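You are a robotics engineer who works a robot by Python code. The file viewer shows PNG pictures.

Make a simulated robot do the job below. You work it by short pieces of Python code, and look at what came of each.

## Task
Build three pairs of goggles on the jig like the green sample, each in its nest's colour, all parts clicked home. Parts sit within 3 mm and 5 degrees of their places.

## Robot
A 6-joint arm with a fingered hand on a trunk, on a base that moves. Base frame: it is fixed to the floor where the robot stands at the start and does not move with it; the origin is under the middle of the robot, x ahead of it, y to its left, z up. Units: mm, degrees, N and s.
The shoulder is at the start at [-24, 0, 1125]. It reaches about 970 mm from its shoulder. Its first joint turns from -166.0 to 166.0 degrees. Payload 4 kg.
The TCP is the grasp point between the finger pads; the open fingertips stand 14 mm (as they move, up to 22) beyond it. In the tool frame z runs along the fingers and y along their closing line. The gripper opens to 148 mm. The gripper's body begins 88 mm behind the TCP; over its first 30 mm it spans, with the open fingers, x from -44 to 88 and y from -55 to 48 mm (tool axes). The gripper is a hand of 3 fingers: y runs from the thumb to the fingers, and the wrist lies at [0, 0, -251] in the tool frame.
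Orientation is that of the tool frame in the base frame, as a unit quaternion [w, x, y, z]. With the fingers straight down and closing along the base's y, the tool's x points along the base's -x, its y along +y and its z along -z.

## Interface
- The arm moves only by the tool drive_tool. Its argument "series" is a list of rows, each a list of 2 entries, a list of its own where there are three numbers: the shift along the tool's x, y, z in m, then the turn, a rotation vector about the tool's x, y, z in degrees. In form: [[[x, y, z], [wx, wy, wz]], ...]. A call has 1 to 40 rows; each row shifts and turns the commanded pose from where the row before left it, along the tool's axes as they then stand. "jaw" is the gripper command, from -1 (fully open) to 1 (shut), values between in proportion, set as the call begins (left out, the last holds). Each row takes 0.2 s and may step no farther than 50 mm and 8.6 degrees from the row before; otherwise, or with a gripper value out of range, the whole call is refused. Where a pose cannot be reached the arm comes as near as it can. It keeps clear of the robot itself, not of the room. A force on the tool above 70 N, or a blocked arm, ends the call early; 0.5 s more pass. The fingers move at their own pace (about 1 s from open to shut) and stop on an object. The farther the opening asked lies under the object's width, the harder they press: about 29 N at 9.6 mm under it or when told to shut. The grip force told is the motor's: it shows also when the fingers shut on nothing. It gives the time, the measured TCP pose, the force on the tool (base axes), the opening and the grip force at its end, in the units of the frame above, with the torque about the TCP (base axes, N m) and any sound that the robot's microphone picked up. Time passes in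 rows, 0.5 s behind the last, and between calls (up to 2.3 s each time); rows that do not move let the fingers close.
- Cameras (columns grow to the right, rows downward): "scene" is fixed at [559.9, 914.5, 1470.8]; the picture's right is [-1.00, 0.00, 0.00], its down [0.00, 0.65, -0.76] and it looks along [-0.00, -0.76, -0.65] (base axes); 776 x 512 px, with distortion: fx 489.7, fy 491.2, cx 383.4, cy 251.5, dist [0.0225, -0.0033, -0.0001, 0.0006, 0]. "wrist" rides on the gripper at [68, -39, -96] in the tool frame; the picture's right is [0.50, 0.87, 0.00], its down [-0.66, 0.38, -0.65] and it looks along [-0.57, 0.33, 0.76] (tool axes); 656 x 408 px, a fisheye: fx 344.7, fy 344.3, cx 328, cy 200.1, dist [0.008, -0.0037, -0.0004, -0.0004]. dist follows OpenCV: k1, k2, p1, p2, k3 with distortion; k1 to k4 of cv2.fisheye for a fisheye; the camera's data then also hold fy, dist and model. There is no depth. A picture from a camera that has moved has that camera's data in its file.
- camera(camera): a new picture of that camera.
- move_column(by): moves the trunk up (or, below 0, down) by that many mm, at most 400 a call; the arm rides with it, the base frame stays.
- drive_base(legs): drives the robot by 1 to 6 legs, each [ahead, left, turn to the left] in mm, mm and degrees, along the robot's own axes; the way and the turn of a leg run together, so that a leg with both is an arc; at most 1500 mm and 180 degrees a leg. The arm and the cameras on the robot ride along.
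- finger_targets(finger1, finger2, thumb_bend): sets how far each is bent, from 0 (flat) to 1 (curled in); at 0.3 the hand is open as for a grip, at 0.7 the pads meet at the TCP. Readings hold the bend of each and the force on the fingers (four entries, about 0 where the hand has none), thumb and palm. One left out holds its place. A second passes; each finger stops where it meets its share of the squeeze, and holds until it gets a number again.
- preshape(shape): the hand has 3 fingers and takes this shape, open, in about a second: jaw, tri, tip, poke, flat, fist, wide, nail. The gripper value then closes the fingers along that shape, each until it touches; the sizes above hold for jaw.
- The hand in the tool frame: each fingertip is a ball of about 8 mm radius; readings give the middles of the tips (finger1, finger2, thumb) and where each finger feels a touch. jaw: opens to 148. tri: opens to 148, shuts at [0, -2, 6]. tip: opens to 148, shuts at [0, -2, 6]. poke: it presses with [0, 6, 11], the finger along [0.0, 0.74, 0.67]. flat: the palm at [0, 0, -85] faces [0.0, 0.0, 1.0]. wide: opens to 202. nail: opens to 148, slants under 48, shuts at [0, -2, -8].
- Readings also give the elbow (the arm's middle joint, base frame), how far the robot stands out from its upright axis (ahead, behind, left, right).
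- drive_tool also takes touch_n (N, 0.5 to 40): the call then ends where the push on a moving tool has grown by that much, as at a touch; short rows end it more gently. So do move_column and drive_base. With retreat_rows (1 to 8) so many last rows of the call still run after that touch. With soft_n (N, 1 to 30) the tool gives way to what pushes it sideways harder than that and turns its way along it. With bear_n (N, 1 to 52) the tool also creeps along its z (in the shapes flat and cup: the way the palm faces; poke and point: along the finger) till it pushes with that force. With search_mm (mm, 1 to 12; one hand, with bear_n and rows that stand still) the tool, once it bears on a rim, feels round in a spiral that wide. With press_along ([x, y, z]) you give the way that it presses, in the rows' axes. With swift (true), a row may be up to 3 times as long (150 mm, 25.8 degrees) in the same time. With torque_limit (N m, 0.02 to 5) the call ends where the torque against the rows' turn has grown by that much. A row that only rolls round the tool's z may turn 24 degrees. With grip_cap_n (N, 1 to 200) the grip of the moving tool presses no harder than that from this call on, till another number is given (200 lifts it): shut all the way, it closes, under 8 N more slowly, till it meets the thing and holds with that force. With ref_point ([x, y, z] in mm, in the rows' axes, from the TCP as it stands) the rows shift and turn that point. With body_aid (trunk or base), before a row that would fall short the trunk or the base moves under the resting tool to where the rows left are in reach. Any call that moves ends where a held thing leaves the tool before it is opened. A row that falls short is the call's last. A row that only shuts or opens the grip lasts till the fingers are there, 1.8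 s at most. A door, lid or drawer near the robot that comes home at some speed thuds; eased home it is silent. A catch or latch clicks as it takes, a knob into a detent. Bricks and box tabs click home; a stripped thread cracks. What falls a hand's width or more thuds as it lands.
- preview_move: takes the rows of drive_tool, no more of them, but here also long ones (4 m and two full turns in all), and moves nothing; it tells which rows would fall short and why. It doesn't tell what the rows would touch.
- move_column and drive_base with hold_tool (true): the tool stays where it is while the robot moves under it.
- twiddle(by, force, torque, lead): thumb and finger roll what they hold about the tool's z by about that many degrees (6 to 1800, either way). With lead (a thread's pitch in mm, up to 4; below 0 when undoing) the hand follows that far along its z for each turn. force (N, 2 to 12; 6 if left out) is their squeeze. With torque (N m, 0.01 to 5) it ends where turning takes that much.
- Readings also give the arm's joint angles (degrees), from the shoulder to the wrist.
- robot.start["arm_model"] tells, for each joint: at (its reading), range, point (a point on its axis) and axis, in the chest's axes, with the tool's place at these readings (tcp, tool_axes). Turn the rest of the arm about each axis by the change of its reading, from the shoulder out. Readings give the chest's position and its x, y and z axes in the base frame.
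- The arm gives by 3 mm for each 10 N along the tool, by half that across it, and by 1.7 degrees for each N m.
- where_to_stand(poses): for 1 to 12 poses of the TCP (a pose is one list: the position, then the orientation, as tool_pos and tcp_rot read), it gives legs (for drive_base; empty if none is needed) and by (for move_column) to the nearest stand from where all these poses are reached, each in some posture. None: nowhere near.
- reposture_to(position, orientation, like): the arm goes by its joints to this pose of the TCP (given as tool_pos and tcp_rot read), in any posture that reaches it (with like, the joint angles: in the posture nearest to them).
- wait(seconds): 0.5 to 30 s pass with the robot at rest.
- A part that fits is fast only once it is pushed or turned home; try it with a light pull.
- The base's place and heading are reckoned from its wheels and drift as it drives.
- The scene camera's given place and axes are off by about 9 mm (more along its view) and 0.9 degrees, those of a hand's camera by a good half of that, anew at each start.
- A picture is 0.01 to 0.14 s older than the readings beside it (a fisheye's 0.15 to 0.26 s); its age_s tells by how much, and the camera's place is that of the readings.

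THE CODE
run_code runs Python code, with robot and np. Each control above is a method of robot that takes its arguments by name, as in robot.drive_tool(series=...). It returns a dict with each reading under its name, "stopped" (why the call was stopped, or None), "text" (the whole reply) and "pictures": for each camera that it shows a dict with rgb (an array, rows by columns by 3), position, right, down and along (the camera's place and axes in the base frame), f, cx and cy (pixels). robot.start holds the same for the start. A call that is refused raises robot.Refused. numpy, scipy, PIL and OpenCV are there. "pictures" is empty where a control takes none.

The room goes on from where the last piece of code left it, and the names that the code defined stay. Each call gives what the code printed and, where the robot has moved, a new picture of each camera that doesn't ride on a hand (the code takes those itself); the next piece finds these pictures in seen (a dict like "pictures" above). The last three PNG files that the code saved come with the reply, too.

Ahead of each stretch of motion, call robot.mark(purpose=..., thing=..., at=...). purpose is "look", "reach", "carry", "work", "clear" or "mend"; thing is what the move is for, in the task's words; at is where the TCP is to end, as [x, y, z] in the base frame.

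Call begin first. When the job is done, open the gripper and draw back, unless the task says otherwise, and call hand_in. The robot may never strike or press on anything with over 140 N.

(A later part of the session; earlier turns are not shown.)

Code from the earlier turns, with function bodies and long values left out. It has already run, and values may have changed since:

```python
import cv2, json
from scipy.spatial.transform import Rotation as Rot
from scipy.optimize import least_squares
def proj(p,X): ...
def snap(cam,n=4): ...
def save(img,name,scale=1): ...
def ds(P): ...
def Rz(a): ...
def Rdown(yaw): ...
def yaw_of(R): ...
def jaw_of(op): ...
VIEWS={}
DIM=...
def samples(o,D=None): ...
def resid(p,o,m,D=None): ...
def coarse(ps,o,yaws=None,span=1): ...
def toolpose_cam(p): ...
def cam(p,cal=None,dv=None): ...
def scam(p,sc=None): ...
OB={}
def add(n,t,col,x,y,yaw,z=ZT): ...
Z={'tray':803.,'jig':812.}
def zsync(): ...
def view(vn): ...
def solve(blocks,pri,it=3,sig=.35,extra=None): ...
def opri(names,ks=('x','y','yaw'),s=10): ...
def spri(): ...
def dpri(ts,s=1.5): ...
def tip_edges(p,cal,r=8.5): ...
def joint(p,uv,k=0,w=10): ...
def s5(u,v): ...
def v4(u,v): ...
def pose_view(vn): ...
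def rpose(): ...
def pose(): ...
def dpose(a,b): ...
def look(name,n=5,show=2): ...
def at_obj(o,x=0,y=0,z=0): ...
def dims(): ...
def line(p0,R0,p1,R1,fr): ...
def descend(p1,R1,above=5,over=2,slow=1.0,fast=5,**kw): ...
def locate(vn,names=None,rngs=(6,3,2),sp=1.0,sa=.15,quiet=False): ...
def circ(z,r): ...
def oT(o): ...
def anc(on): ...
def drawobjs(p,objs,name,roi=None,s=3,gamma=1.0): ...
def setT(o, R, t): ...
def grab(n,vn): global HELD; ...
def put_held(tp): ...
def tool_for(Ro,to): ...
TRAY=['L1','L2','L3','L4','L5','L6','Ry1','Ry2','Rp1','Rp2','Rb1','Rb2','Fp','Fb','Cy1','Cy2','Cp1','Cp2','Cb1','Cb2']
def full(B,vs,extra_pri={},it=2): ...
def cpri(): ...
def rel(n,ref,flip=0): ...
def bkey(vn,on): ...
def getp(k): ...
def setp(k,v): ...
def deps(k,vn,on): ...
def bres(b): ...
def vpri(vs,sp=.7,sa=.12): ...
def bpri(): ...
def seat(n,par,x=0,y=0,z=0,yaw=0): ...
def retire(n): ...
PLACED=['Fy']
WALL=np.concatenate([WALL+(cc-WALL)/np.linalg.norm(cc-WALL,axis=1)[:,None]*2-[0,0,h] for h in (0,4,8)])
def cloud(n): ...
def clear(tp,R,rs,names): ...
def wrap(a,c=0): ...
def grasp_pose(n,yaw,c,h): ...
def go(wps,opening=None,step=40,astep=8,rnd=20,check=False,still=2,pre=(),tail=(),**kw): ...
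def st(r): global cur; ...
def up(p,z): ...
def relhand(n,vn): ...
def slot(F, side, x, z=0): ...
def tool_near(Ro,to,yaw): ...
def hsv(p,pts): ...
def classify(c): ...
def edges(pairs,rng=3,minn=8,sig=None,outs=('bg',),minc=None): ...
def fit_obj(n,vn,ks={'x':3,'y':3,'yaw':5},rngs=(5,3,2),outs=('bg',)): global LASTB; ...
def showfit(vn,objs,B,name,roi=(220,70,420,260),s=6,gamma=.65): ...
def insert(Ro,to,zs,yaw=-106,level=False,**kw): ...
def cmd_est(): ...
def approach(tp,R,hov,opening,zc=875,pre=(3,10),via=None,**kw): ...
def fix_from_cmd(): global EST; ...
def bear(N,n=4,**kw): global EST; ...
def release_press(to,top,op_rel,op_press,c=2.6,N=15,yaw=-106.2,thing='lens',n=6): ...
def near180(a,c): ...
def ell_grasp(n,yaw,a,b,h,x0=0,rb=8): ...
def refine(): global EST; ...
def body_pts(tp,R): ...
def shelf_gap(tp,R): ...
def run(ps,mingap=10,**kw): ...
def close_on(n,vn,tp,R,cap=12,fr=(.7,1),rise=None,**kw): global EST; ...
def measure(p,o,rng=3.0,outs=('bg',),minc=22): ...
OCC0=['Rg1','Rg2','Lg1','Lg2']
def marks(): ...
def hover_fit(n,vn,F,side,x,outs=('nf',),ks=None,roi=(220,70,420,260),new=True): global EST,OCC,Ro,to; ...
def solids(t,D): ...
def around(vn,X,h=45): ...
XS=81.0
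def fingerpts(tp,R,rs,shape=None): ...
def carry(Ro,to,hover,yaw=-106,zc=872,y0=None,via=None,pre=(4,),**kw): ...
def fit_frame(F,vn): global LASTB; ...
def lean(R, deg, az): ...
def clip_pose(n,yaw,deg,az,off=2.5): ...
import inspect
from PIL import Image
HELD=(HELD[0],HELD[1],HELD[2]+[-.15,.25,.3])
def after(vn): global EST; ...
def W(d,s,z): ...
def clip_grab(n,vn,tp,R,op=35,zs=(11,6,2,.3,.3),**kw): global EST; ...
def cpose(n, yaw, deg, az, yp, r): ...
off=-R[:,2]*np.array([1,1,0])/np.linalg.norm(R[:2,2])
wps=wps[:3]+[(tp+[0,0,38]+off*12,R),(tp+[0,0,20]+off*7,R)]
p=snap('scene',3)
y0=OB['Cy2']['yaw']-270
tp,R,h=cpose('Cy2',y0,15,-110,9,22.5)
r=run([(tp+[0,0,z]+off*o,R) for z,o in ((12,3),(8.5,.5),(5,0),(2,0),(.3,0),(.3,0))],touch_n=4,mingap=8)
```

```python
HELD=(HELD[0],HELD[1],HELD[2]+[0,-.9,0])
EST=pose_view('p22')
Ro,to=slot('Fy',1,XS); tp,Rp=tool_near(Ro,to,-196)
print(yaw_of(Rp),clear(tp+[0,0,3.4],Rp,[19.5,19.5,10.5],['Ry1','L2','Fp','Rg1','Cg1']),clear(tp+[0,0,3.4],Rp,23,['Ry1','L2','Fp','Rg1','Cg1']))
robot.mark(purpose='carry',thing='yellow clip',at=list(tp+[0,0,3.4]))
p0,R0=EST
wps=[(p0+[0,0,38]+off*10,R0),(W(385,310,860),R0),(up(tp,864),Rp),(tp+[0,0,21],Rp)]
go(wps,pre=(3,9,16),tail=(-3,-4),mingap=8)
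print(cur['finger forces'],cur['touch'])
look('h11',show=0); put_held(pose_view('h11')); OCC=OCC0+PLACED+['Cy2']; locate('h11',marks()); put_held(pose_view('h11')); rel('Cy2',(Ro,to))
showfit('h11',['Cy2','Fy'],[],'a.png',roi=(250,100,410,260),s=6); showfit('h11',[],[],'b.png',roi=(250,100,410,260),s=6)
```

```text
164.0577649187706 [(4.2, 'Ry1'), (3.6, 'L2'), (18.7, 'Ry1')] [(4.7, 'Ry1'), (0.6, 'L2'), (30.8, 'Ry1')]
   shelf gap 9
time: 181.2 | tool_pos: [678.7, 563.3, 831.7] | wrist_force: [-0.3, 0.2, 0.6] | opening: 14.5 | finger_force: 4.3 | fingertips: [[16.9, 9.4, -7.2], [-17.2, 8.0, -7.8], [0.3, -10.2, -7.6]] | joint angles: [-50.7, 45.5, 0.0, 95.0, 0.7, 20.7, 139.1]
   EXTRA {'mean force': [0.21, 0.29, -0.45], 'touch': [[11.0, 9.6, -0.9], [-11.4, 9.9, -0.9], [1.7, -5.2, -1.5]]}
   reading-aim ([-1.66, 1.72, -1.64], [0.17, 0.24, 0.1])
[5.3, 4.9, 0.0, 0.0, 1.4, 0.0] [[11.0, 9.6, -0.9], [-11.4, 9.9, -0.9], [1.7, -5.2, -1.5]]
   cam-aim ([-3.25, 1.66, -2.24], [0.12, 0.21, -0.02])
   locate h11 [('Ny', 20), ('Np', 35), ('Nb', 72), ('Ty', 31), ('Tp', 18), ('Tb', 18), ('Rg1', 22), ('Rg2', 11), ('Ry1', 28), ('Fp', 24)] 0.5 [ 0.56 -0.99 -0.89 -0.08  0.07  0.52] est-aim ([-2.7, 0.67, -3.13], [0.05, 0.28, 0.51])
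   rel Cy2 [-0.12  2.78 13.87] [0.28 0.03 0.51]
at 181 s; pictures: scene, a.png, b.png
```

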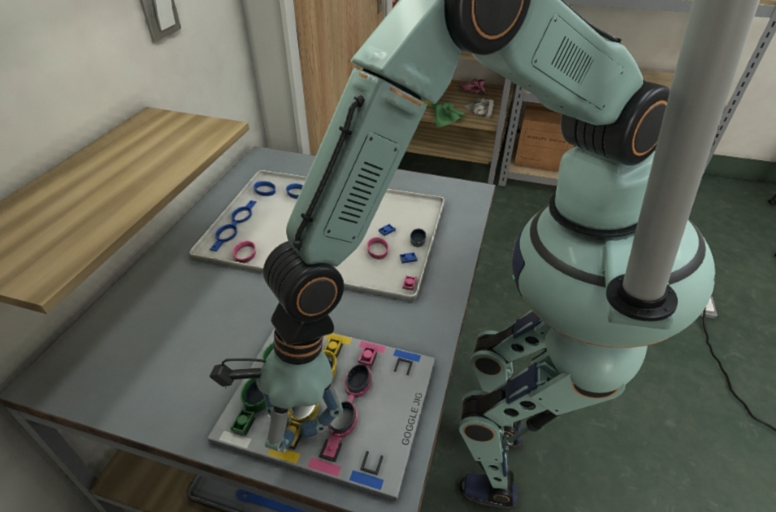

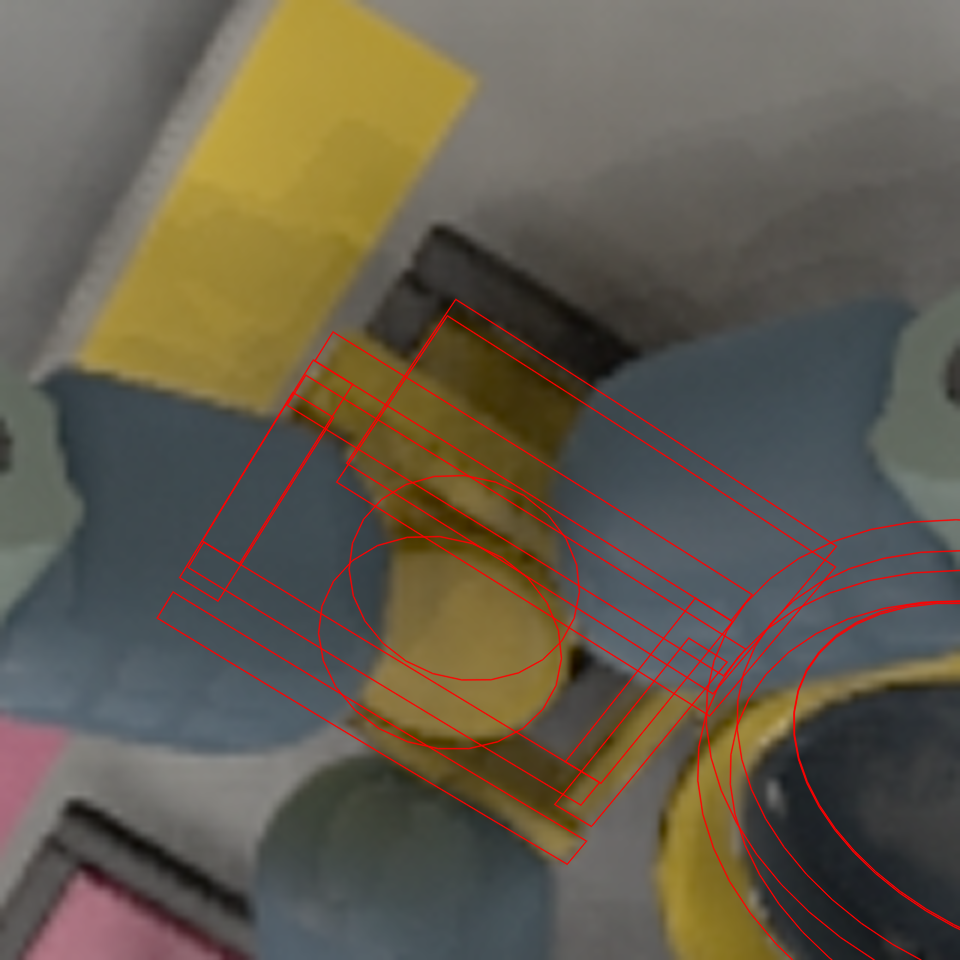

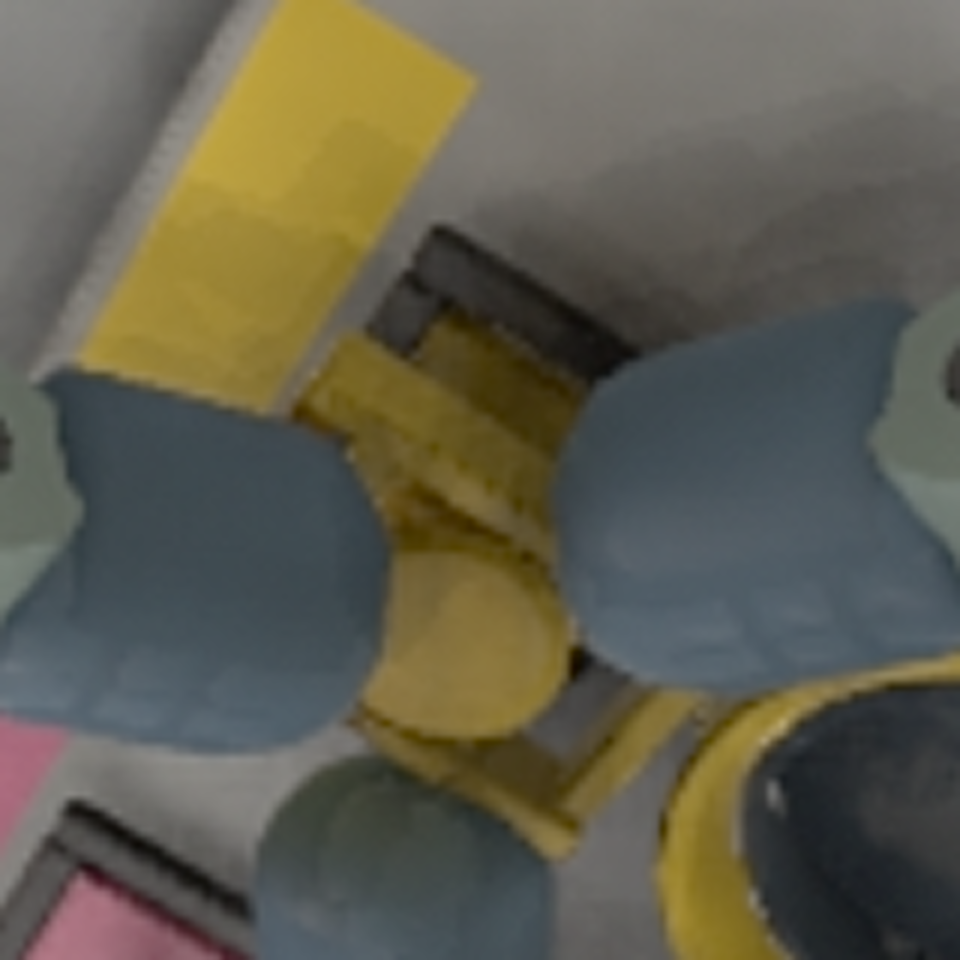

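```python
def pix(vn,P): return proj(view(vn),np.atleast_2d(P))
Dc=DIM['clip']; l,w,hh,kk=Dc['l'],Dc['w'],Dc['h'],Dc['k']
def pnp(n,vn,obs,sig,cir=None):
    R0,t0=oT(OB[n])
    C=np.array([[sx*l,sy*yy,zz] for sx in(1,-1) for sy in(1,-1) for yy,zz in((w,0),(w,hh),(w-kk,hh))])
    uv=pix(vn,C@R0.T+t0); idx=[np.argmin(np.linalg.norm(uv-o,axis=1)) for o in obs]; M=C[idx]; print(M.round(1).tolist())
    def f(x):
        R=R0@Rot.from_rotvec(np.radians(x[3:])).as_matrix(); t=t0+R0@x[:3]
        e=(pix(vn,M@R.T+t)-obs).ravel()/.5
        if cir is not None: e=np.r_[e,(pix(vn,t+R@[0,0,Dc['hk']])[0]-cir)/.7]
        return np.r_[e,x/np.array(sig)]
    s=least_squares(f,np.zeros(6)); x=s.x; print(x.round(2),s.fun[:-6].round(1))
    setT(OB[n],R0@Rot.from_rotvec(np.radians(x[3:])).as_matrix(),t0+R0@x[:3])
H0=HELD
put_held(pose_view('p22')); pnp('Cy2','p22',np.array([[306.2,155.4],[297.1,168.5],[344,244],[346.9,240.3]])-.44,[2,2,.2,.3,.3,3]); grab('Cy2','p22')
put_held(pose_view('h11')); pnp('Cy2','h11',np.array([[308.7,155.3],[298.7,168.3],[343.8,243.3],[347,239.2]])-.42,[1,1,.7,2,2,3]); grab('Cy2','h11'); rel('Cy2',(Ro,to))
showfit('h11',['Cy2'],[],'a.png',roi=(250,100,410,260),s=6)
showfit('h11',['Ny','Np','Nb','Ty','Tp','Fp','Ry1','Fy'],[],'b.png',roi=(100,0,560,408),s=2.5 if False else 2)
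```

```text
[[15.8, -10.4, 0.0], [15.8, -8.0, 6.9], [-15.8, 10.4, 6.9], [-15.8, 8.0, 6.9]]
[ 0.01  0.24 -0.05 -0.12 -0.05 -0.35] [-1.6  0.4  1.2 -1.3 -0.2  0.6  0.5  0.4]
   in hand Cy2 [-0.55  3.04  3.52] [  4.45  14.53 -89.71]
[[15.8, -10.4, 0.0], [15.8, -8.0, 6.9], [-15.8, 10.4, 6.9], [-15.8, 8.0, 6.9]]
[-0.35 -0.34 -0.59 -3.8  -0.22 -1.62] [-2.  -0.3  1.6 -0.4  0.  -0.2  0.2  1.1]
   in hand Cy2 [-0.25  3.53  4.03] [  0.24  14.38 -91.38]
   rel Cy2 [-0.46  2.67 13.23] [-3.64 -0.28 -1.45]
at 181 s; pictures: a.png, b.png
```

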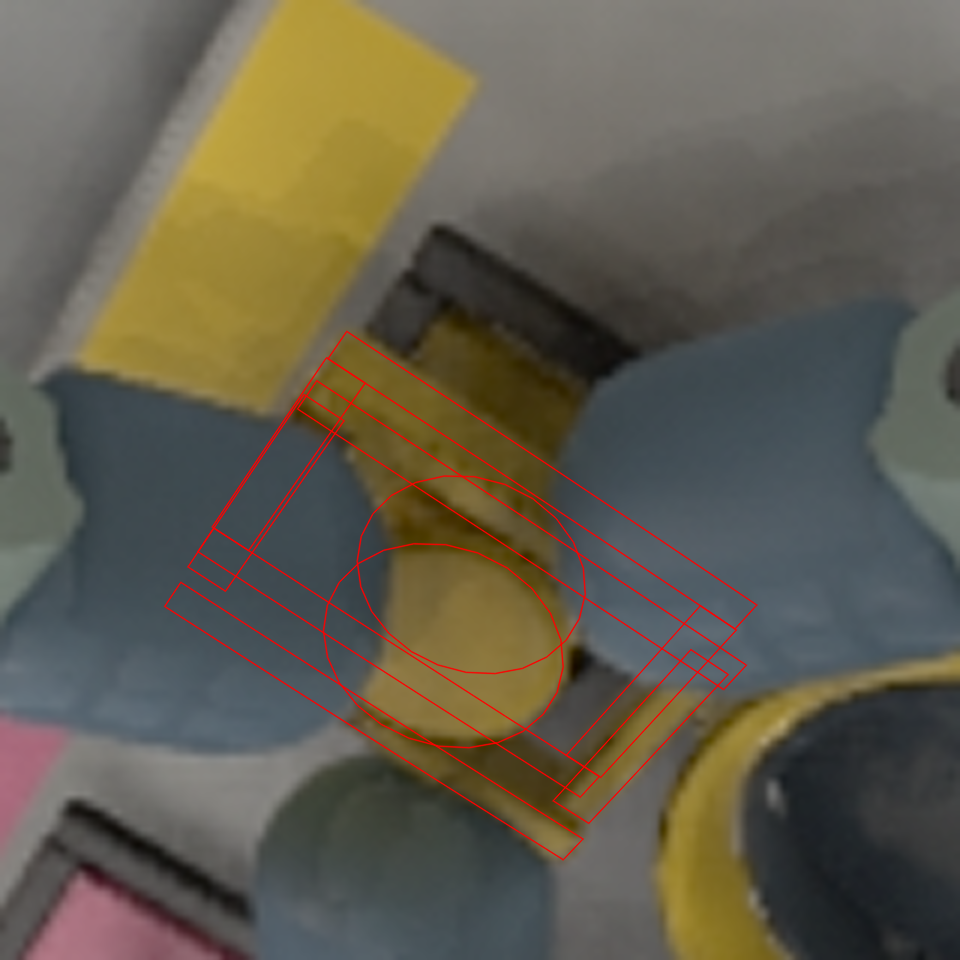

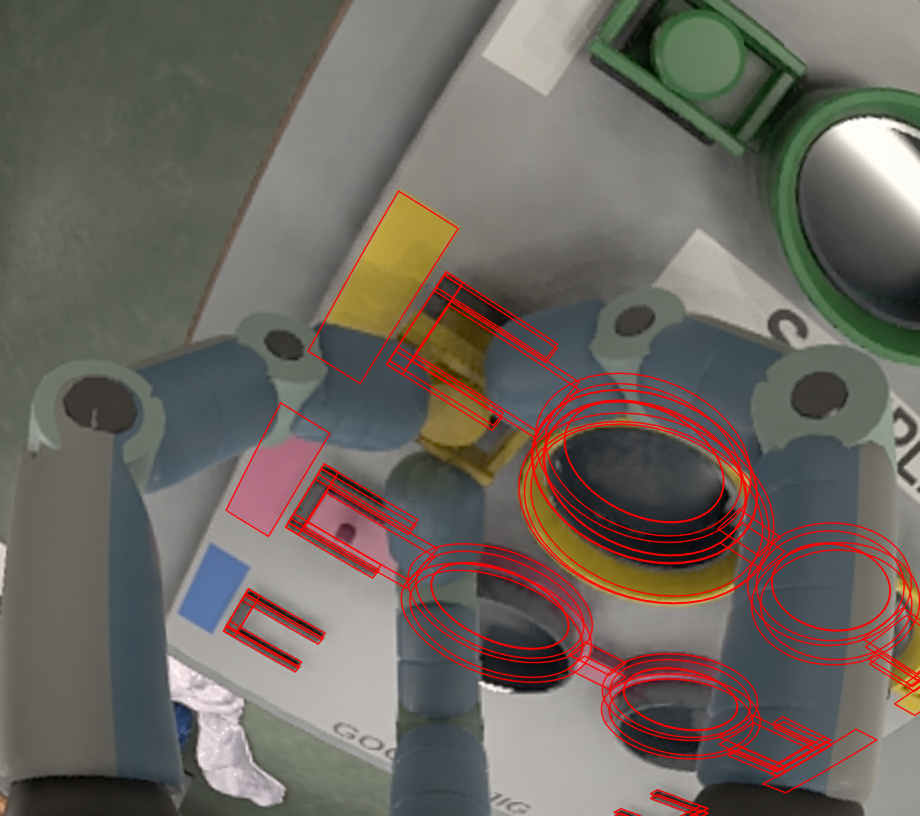

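```python
EST=pose_view('h11'); OCC=OCC0+PLACED
HELD=(HELD[0],HELD[1]@Rz(.5),HELD[2]+[0,-.1,-.15])
robot.mark(purpose='work',thing='yellow clip',at=list(tool_near(Ro,to+[0,0,3.3],-196)[0]))
insert(Ro,to,(12,11,10,9,7.8,6.6,5.4,4.2,3.1,2.1,2.1,2.1),yaw=-196,level=True,touch_n=7)
print(cur['finger forces'],cur['touch'])
look('i11',show=0); put_held(pose_view('i11')); OCC=OCC0+PLACED+['Cy2']; locate('i11',marks()); put_held(pose_view('i11')); rel('Cy2',(Ro,to))
showfit('i11',['Cy2'],[],'a.png',roi=(250,100,410,260),s=6); showfit('i11',[],[],'b.png',roi=(250,100,410,260),s=6)
```

```text
time: 183.7 | tool_pos: [681.8, 561.8, 821.2] | wrist_force: [-0.3, 0.1, 2.3] | opening: 15.0 | finger_force: 4.9 | fingertips: [[17.2, 7.6, -9.4], [-17.2, 8.0, -7.8], [0.3, -10.2, -7.6]] | joint angles: [-49.0, 47.7, 0.0, 91.5, 8.1, 24.9, 130.3]
   EXTRA {'mean force': [-0.22, 0.53, 1.66], 'touch': [[11.3, 10.2, -2.7], [-8.9, 10.1, -0.5], [0.1, -6.3, -1.6]]}
   reading-aim ([1.19, -0.02, 2.3], [-0.05, -0.2, -0.22])
[5.8, 5.9, 0.0, 0.1, 1.0, 0.0] [[11.3, 10.2, -2.7], [-8.9, 10.1, -0.5], [0.1, -6.3, -1.6]]
   cam-aim ([0.52, -0.92, 1.99], [-0.12, -0.14, -0.21])
   locate i11 [('Ny', 12), ('Np', 34), ('Nb', 69), ('Ty', 24), ('Tp', 21), ('Tb', 12), ('Rg1', 18), ('Rg2', 13), ('Ry1', 26), ('Fp', 17)] 0.57 [-0.93  0.33  0.23 -0.06  0.11  0.15] est-aim ([-0.42, -0.59, 2.22], [-0.18, -0.03, -0.06])
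   rel Cy2 [-0.69  0.23  4.33] [-0.08  0.16 -0.06]
at 184 s; pictures: scene, a.png, b.png
```

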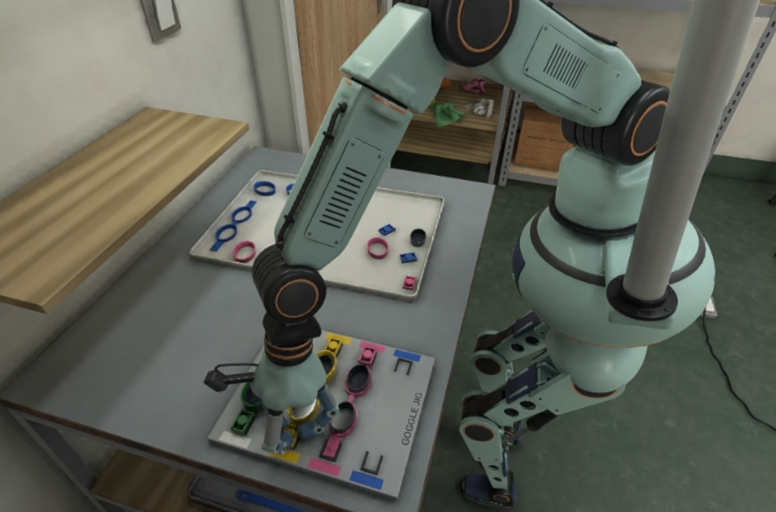

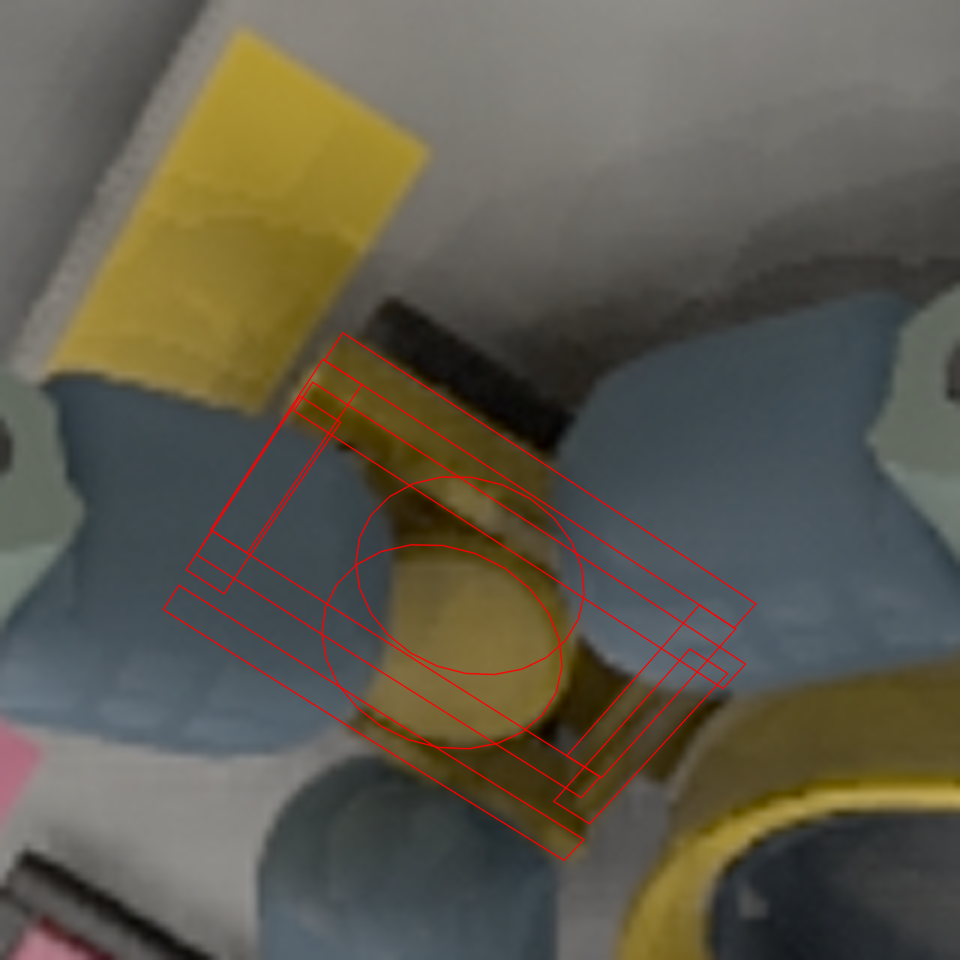

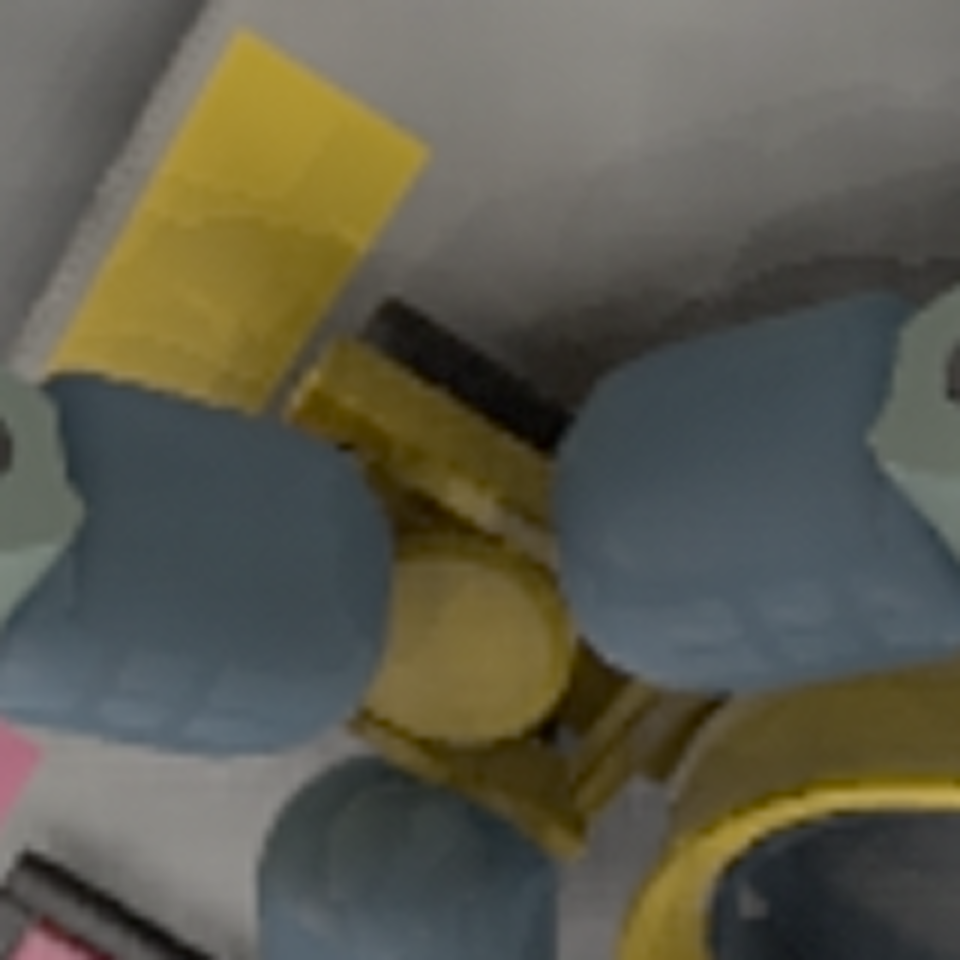

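```python
p0,R0=EST
run([(p0+Ro@[.3,0,0]-[0,0,z],R0) for z in (.9,1.7,2.4,2.4,2.4)],touch_n=7)
print(cur['finger forces'],cur['touch'])
look('i12',show=0); put_held(pose_view('i12')); locate('i12',marks()); put_held(pose_view('i12')); rel('Cy2',(Ro,to))
showfit('i12',['Cy2'],[],'a.png',roi=(250,100,410,260),s=6)
```

```text
time: 184.9 | tool_pos: [680.6, 562.7, 819.9] | wrist_force: [-0.8, 0.7, 6.6] | opening: 15.2 | finger_force: 5.5 | fingertips: [[17.2, 7.6, -9.4], [-17.2, 8.0, -7.8], [0.3, -10.2, -7.6]] | joint angles: [-49.1, 47.8, 0.0, 91.5, 8.1, 24.7, 130.3]
   EXTRA {'mean force': [-0.35, 0.81, 6.01], 'touch': [[10.2, 9.2, -1.8], [-11.4, 9.8, -0.9], [0.5, -5.7, -1.9]], 'heard': 'snap'}
   reading-aim ([-0.09, 0.59, 3.4], [-0.06, -0.21, -0.1])
[6.8, 7.0, 0.1, 0.1, 2.3, 0.0] [[10.2, 9.2, -1.8], [-11.4, 9.8, -0.9], [0.5, -5.7, -1.9]]
   cam-aim ([1.06, -0.7, 2.27], [-0.06, -0.16, -0.13])
   locate i12 [('Ny', 11), ('Np', 32), ('Nb', 65), ('Ty', 22), ('Tp', 23), ('Tb', 14), ('Rg1', 17), ('Rg2', 12), ('Ry1', 27), ('Fp', 22)] 0.59 [-1.18 -0.21  0.72 -0.14  0.06  0.08] est-aim ([-0.13, -0.91, 2.99], [-0.2, -0.1, -0.06])
   rel Cy2 [-0.63 -0.15  2.7 ] [-0.15  0.17 -0.06]
at 185 s; pictures: scene, a.png
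```

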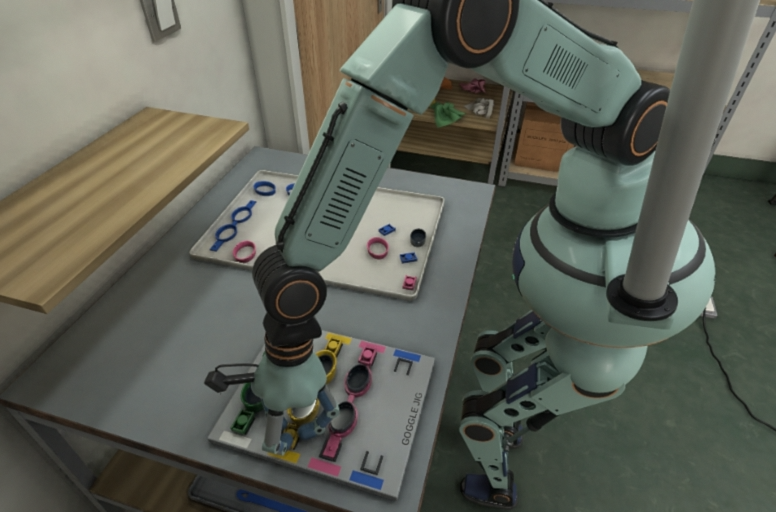

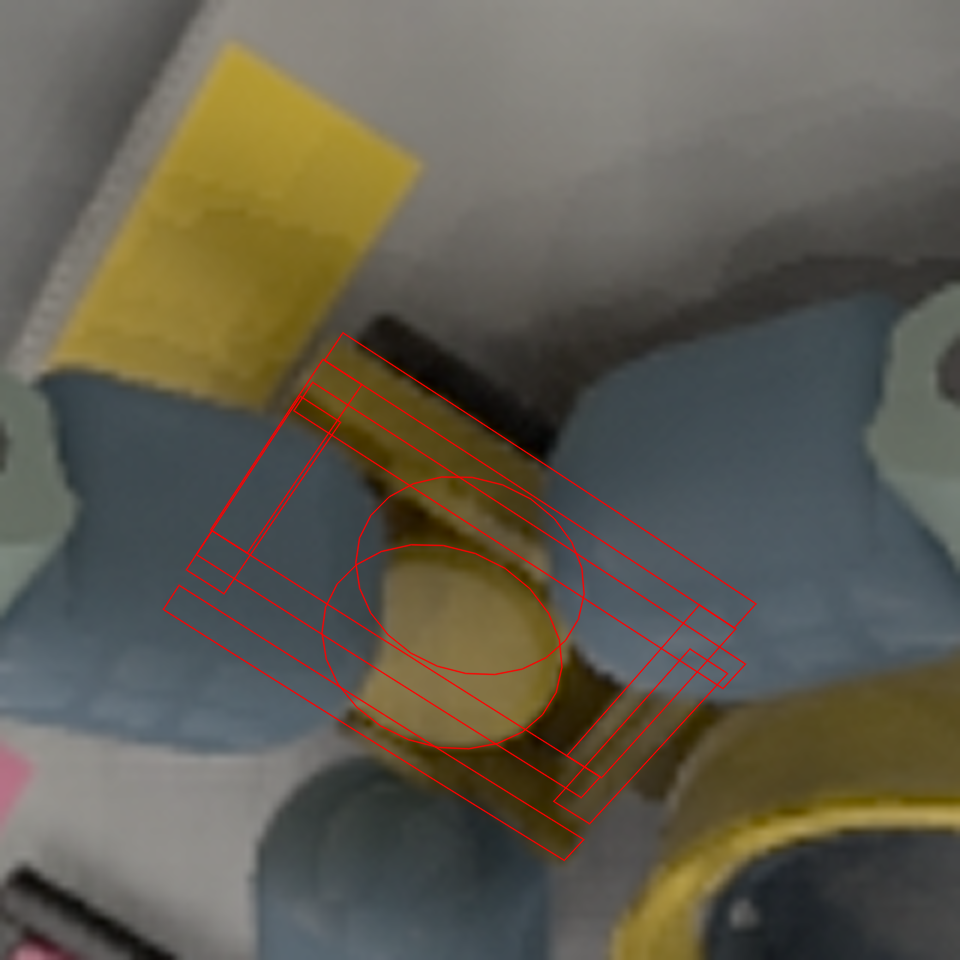

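```python
seat('Cy2','Fy',XS,0,3.5,0); PLACED.append('Cy2')
D=np.c_[ds(WALL),WALL[:,2]-Z['tray']]
m=(D[:,0]<130)&(D[:,1]>360); print(np.round(D[m][::6],1).tolist())
print(ds(oT(OB['Cp2'])[1]),OB['Cp2']['yaw'])
drawobjs(view('p18'),['Cp2','Cb2','L1'],'a.png',s=2)
im=cv2.resize(np.clip(VIEWS['p17']['rgb'],0,255).astype(np.uint8),None,fx=2,fy=2,interpolation=cv2.INTER_CUBIC)
for u in pix('p17',WALL):
    if np.all(np.isfinite(u)) and abs(u).max()<2000: cv2.circle(im,(int(u[0]*2+.5),int(u[1]*2+.5)),1,(255,0,0),-1)
Image.fromarray(im).save('b.png')
```

```text
[[90.6, 360.4, 8.7], [90.2, 370.1, 8.8], [89.7, 379.7, 8.8], [89.2, 389.4, 8.8], [88.8, 399.0, 8.8], [88.3, 408.7, 8.8], [87.9, 418.4, 8.9], [87.4, 428.1, 8.9], [87.1, 436.1, 8.9], [101.0, 436.7, 9.0], [114.9, 437.3, 9.0], [128.9, 437.8, 9.1], [90.2, 368.4, 4.8], [89.8, 378.1, 4.8], [89.3, 387.8, 4.8], [88.9, 397.4, 4.8], [88.4, 407.1, 4.8], [88.0, 416.8, 4.9], [87.5, 426.5, 4.9], [87.1, 436.1, 4.9], [98.7, 436.6, 5.0], [112.6, 437.2, 5.0], [126.5, 437.8, 5.1], [90.3, 366.8, 0.8], [89.9, 376.5, 0.8], [89.4, 386.2, 0.8], [88.9, 395.8, 0.8], [88.5, 405.5, 0.8], [88.0, 415.2, 0.9], [87.6, 424.8, 0.9], [87.1, 434.5, 0.9], [96.3, 436.5, 1.0], [110.3, 437.1, 1.0], [124.2, 437.7, 1.1]]
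[104.24049624 402.87769993] 76.20313741533236
at 185 s; pictures: a.png, b.png
```

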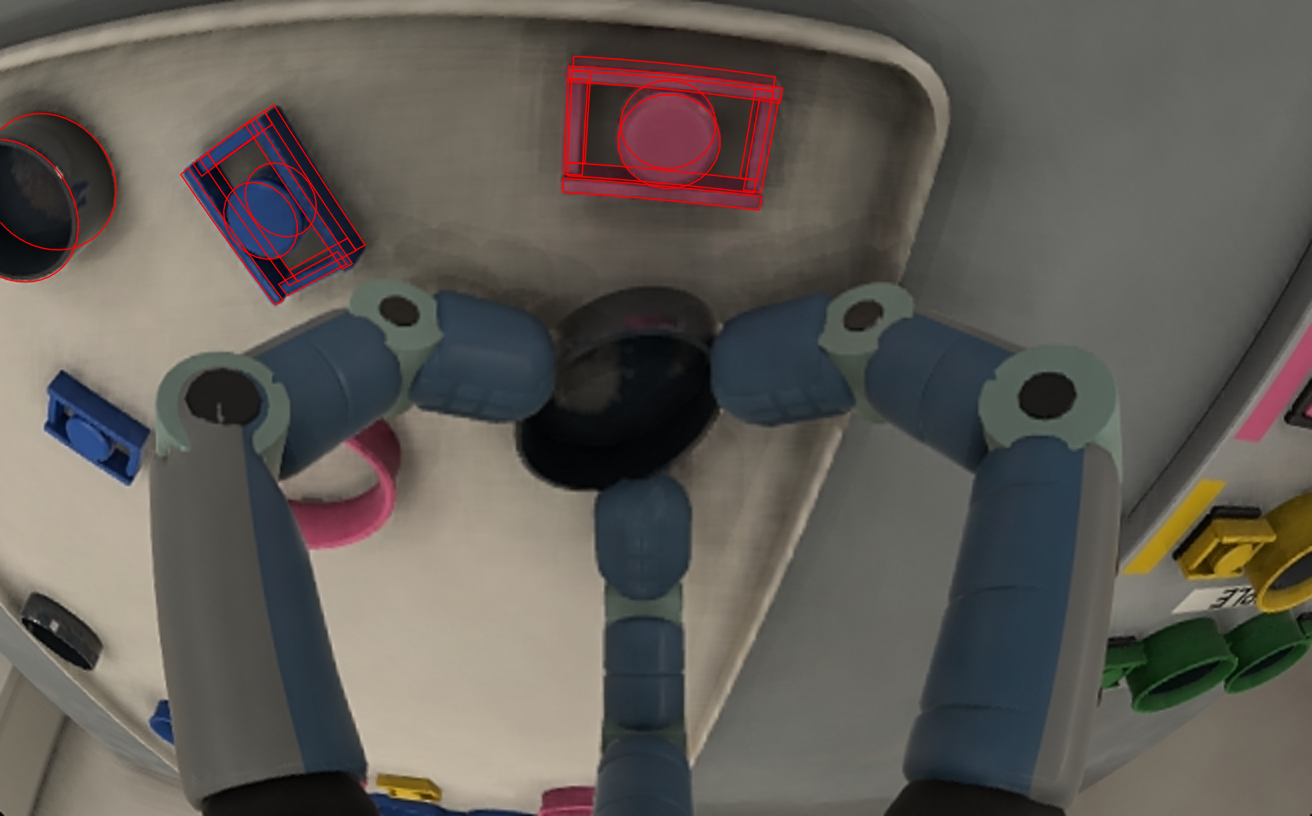

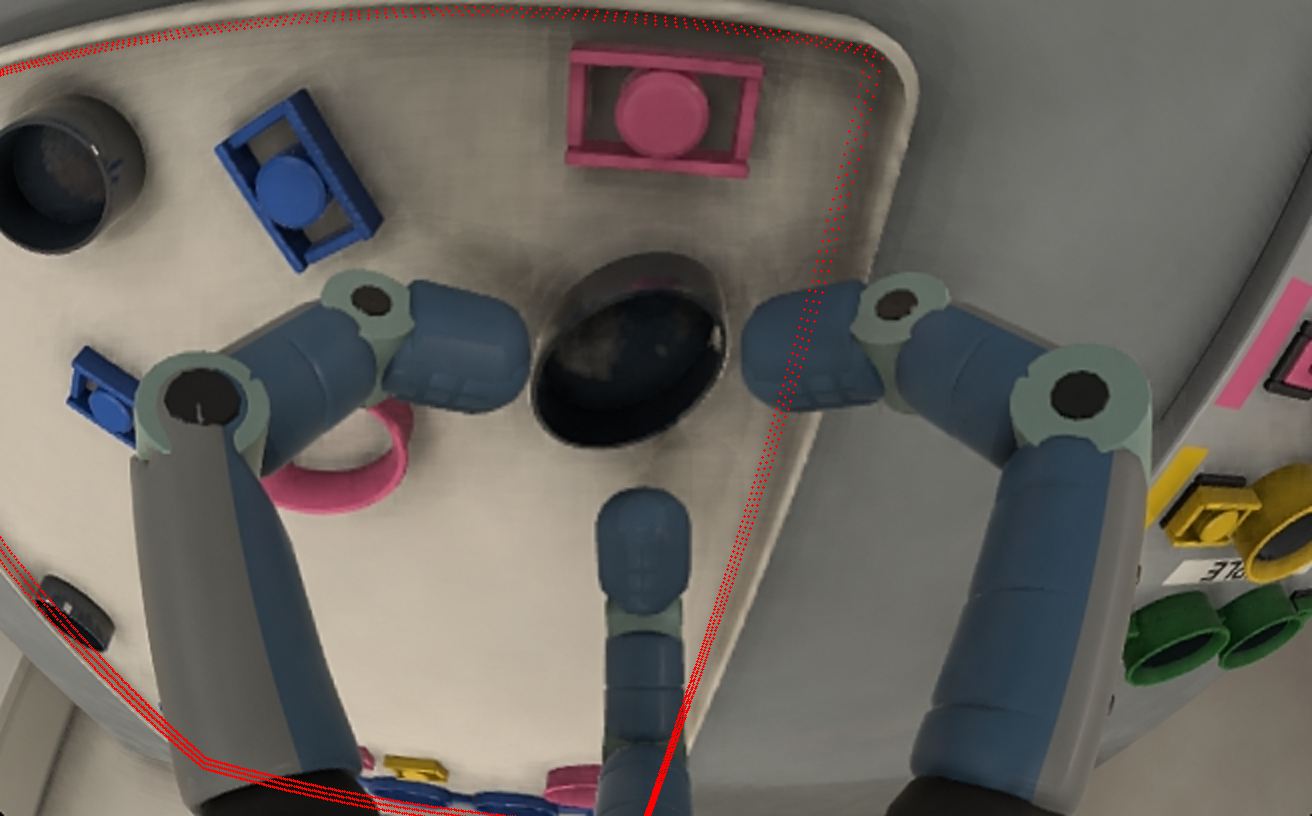

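```python
def ortho_ds(vn,d0,d1,s0,s1,z,s=8):
    dd=np.arange(d1,d0,-1/s); ss=np.arange(s1,s0,-1/s); S,Dd=np.meshgrid(ss,dd)
    P=np.array([286,-113,0.])+Dd.reshape(-1,1)*np.array([.9576,-.288,0])+S.reshape(-1,1)*np.array([.288,.9576,0])+[0,0,Z['tray']+z]
    uv=pix(vn,P).astype(np.float32)
    o=cv2.remap(VIEWS[vn]['rgb'].astype(np.float32),uv[:,0].reshape(S.shape),uv[:,1].reshape(S.shape),cv2.INTER_CUBIC)
    o=(255*(np.clip(o,0,255)/255)**.8).astype(np.uint8).copy()
    for d in np.arange(np.ceil(d0/10)*10,d1,10):
        for q in np.arange(np.ceil(s0/10)*10,s1,10): cv2.circle(o,(int((s1-q)*s),int((d1-d)*s)),1,(255,0,0),-1)
        cv2.putText(o,str(int(d)),(2,int((d1-d)*s)+4),0,.4,(255,0,0),1)
    for q in np.arange(np.ceil(s0/10)*10,s1,10): cv2.putText(o,str(int(q)),(int((s1-q)*s)-12,12),0,.4,(255,0,0),1)
    cv2.putText(o,f'{vn} z{z}',(30,30),0,.6,(0,0,255),2)
    return o
for vn in VIEWS:
    if VIEWS[vn].get('model')=='fisheye':
        v=view(vn); u=pix(vn,W(85,420,812))[0]
        if 0<u[0]<656 and 0<u[1]<408: print(vn,np.round(ds(np.array(v['position']))),round(v['position'][2]),u.round())
Image.fromarray(np.vstack([np.hstack([ortho_ds(v,70,130,375,460,z,6) for v in ('p17','p13','p22')]) for z in (7,11)])).save('a.png')
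```

```text
v1 [157.  17.] 1180 [599. 104.]
v6 [146. 784.] 941 [ 96. 326.]
v7 [145. 786.] 939 [ 96. 328.]
v8 [148. 789.] 932 [ 86. 325.]
v9 [148. 787.] 932 [ 85. 322.]
v10 [149. 786.] 931 [ 84. 323.]
v11 [149. 788.] 927 [ 86. 317.]
h1 [146. 717.] 940 [ 91. 296.]
i1 [143. 716.] 933 [ 83. 304.]
j1 [146. 716.] 945 [ 94. 295.]
k1 [144. 717.] 940 [ 95. 298.]
k2 [143. 717.] 938 [ 96. 302.]
h2 [144. 785.] 942 [100. 329.]
i2 [147. 787.] 932 [ 96. 336.]
k3 [145. 786.] 932 [ 94. 336.]
p5 [392. 304.] 966 [451. 322.]
p6 [412. 280.] 926 [414. 381.]
p7 [411. 280.] 919 [411. 388.]
h3 [119. 770.] 944 [ 11. 263.]
i3 [121. 772.] 930 [  5. 272.]
p8 [484. 295.] 929 [ 41. 322.]
p9 [484. 299.] 919 [ 39. 331.]
h4 [146. 720.] 944 [109. 310.]
i4 [153. 721.] 931 [104. 319.]
h6 [ 85. 784.] 921 [152. 366.]
h7 [ 86. 787.] 915 [150. 369.]
h7b [ 86. 787.] 915 [150. 369.]
i6 [ 86. 785.] 912 [146. 373.]
i7 [ 86. 786.] 912 [144. 374.]
h8 [ 88. 716.] 935 [160. 334.]
i8 [ 87. 718.] 922 [151. 344.]
p17 [ 70. 396.] 924 [395.  12.]
p18 [ 70. 395.] 912 [404.  20.]
h9 [ 68. 777.] 933 [ 96. 331.]
i9 [ 74. 781.] 921 [100. 345.]
p21 [525. 340.] 935 [ 34. 310.]
p22 [523. 349.] 920 [ 35. 326.]
at 185 s; pictures: a.png
```

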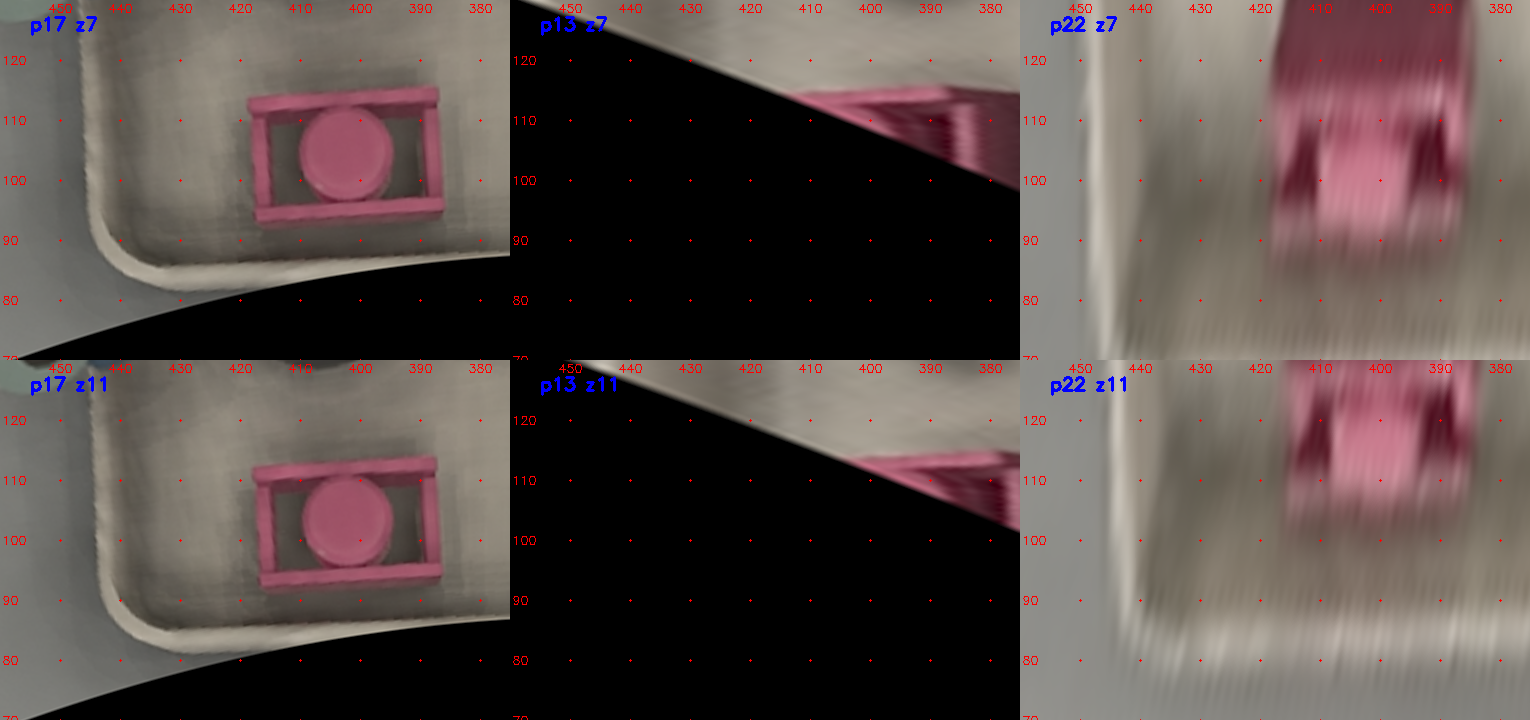

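```python
after('i12')
p0,R0=EST
robot.mark(purpose='clear',thing='yellow clip',at=list(p0+[0,0,19]))
run([(p0+[0,0,z],R0) for z in (2,7,19)],jaw=jaw_of(27))
R=Rdown(-163.8); tp=at_obj(OB['Cp2'],0,0,6.9)
print(clear(tp,R,15.5,['wall']))
robot.mark(purpose='reach',thing='pink clip',at=list(tp))
p0,R0=EST
go([(up(p0,858),R0),(up(tp,852),R),(tp+[0,0,16],R)],opening=15,pre=(9,),tail=(-4,-5))
OCC=[]; look('p23',show=2); locate('p23',TRAY); EST=pose_view('p23'); fit_obj('Cp2','p23'); showfit('p23',['Cp2'],LASTB,'a.png',s=4)
```

```text
cmd-aim [1.31 0.08 1.54] cmd-seen [ 1.44  0.99 -1.45]
time: 186.0 | tool_pos: [681.8, 561.7, 838.4] | wrist_force: [0.7, 0.7, -0.3] | opening: 26.9 | finger_force: 0.0 | fingertips: [[19.1, 9.8, -8.5], [-20.2, 10.2, -7.6], [-1.0, -20.9, -8.1]] | joint angles: [-49.3, 45.9, 0.0, 92.0, 7.6, 26.2, 131.0]
   reading-aim ([-0.2, -0.49, 1.36], [-0.06, -0.21, -0.1])
[(22.1, 'wall'), (0.1, 'wall'), (-0.1, 'wall')]
time: 189.4 | tool_pos: [500.3, 243.4, 822.3] | wrist_force: [0.8, -0.6, 0.4] | opening: 14.9 | finger_force: 0.2 | fingertips: [[13.5, 7.9, -8.4], [-12.7, 7.0, -7.4], [0.0, -15.6, -8.2]] | joint angles: [-23.9, 27.0, 0.0, 141.8, -39.2, 5.0, 120.3]
   EXTRA {'mean force': [-0.05, -0.29, 0.01]}
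   reading-aim ([-1.56, 0.6, 0.61], [0.05, -0.34, -0.33])
   cam-aim ([-2.31, -0.4, -0.33], [-0.04, -0.28, -0.39])
   locate p23 [('L1', 38), ('Rp1', 50), ('Cp2', 18), ('Cb2', 13)] 0.42 [ 0.55  0.65 -0.48 -0.08 -0.17  0.02] est-aim ([-1.76, 0.25, -0.8], [-0.12, -0.45, -0.37])
   fit Cp2 18 0.36 {'x': (-0.08, 0.09), 'y': (-0.38, 0.08), 'yaw': (-0.05, 0.42)}
at 189 s; pictures: scene, p23.png, a.png
```

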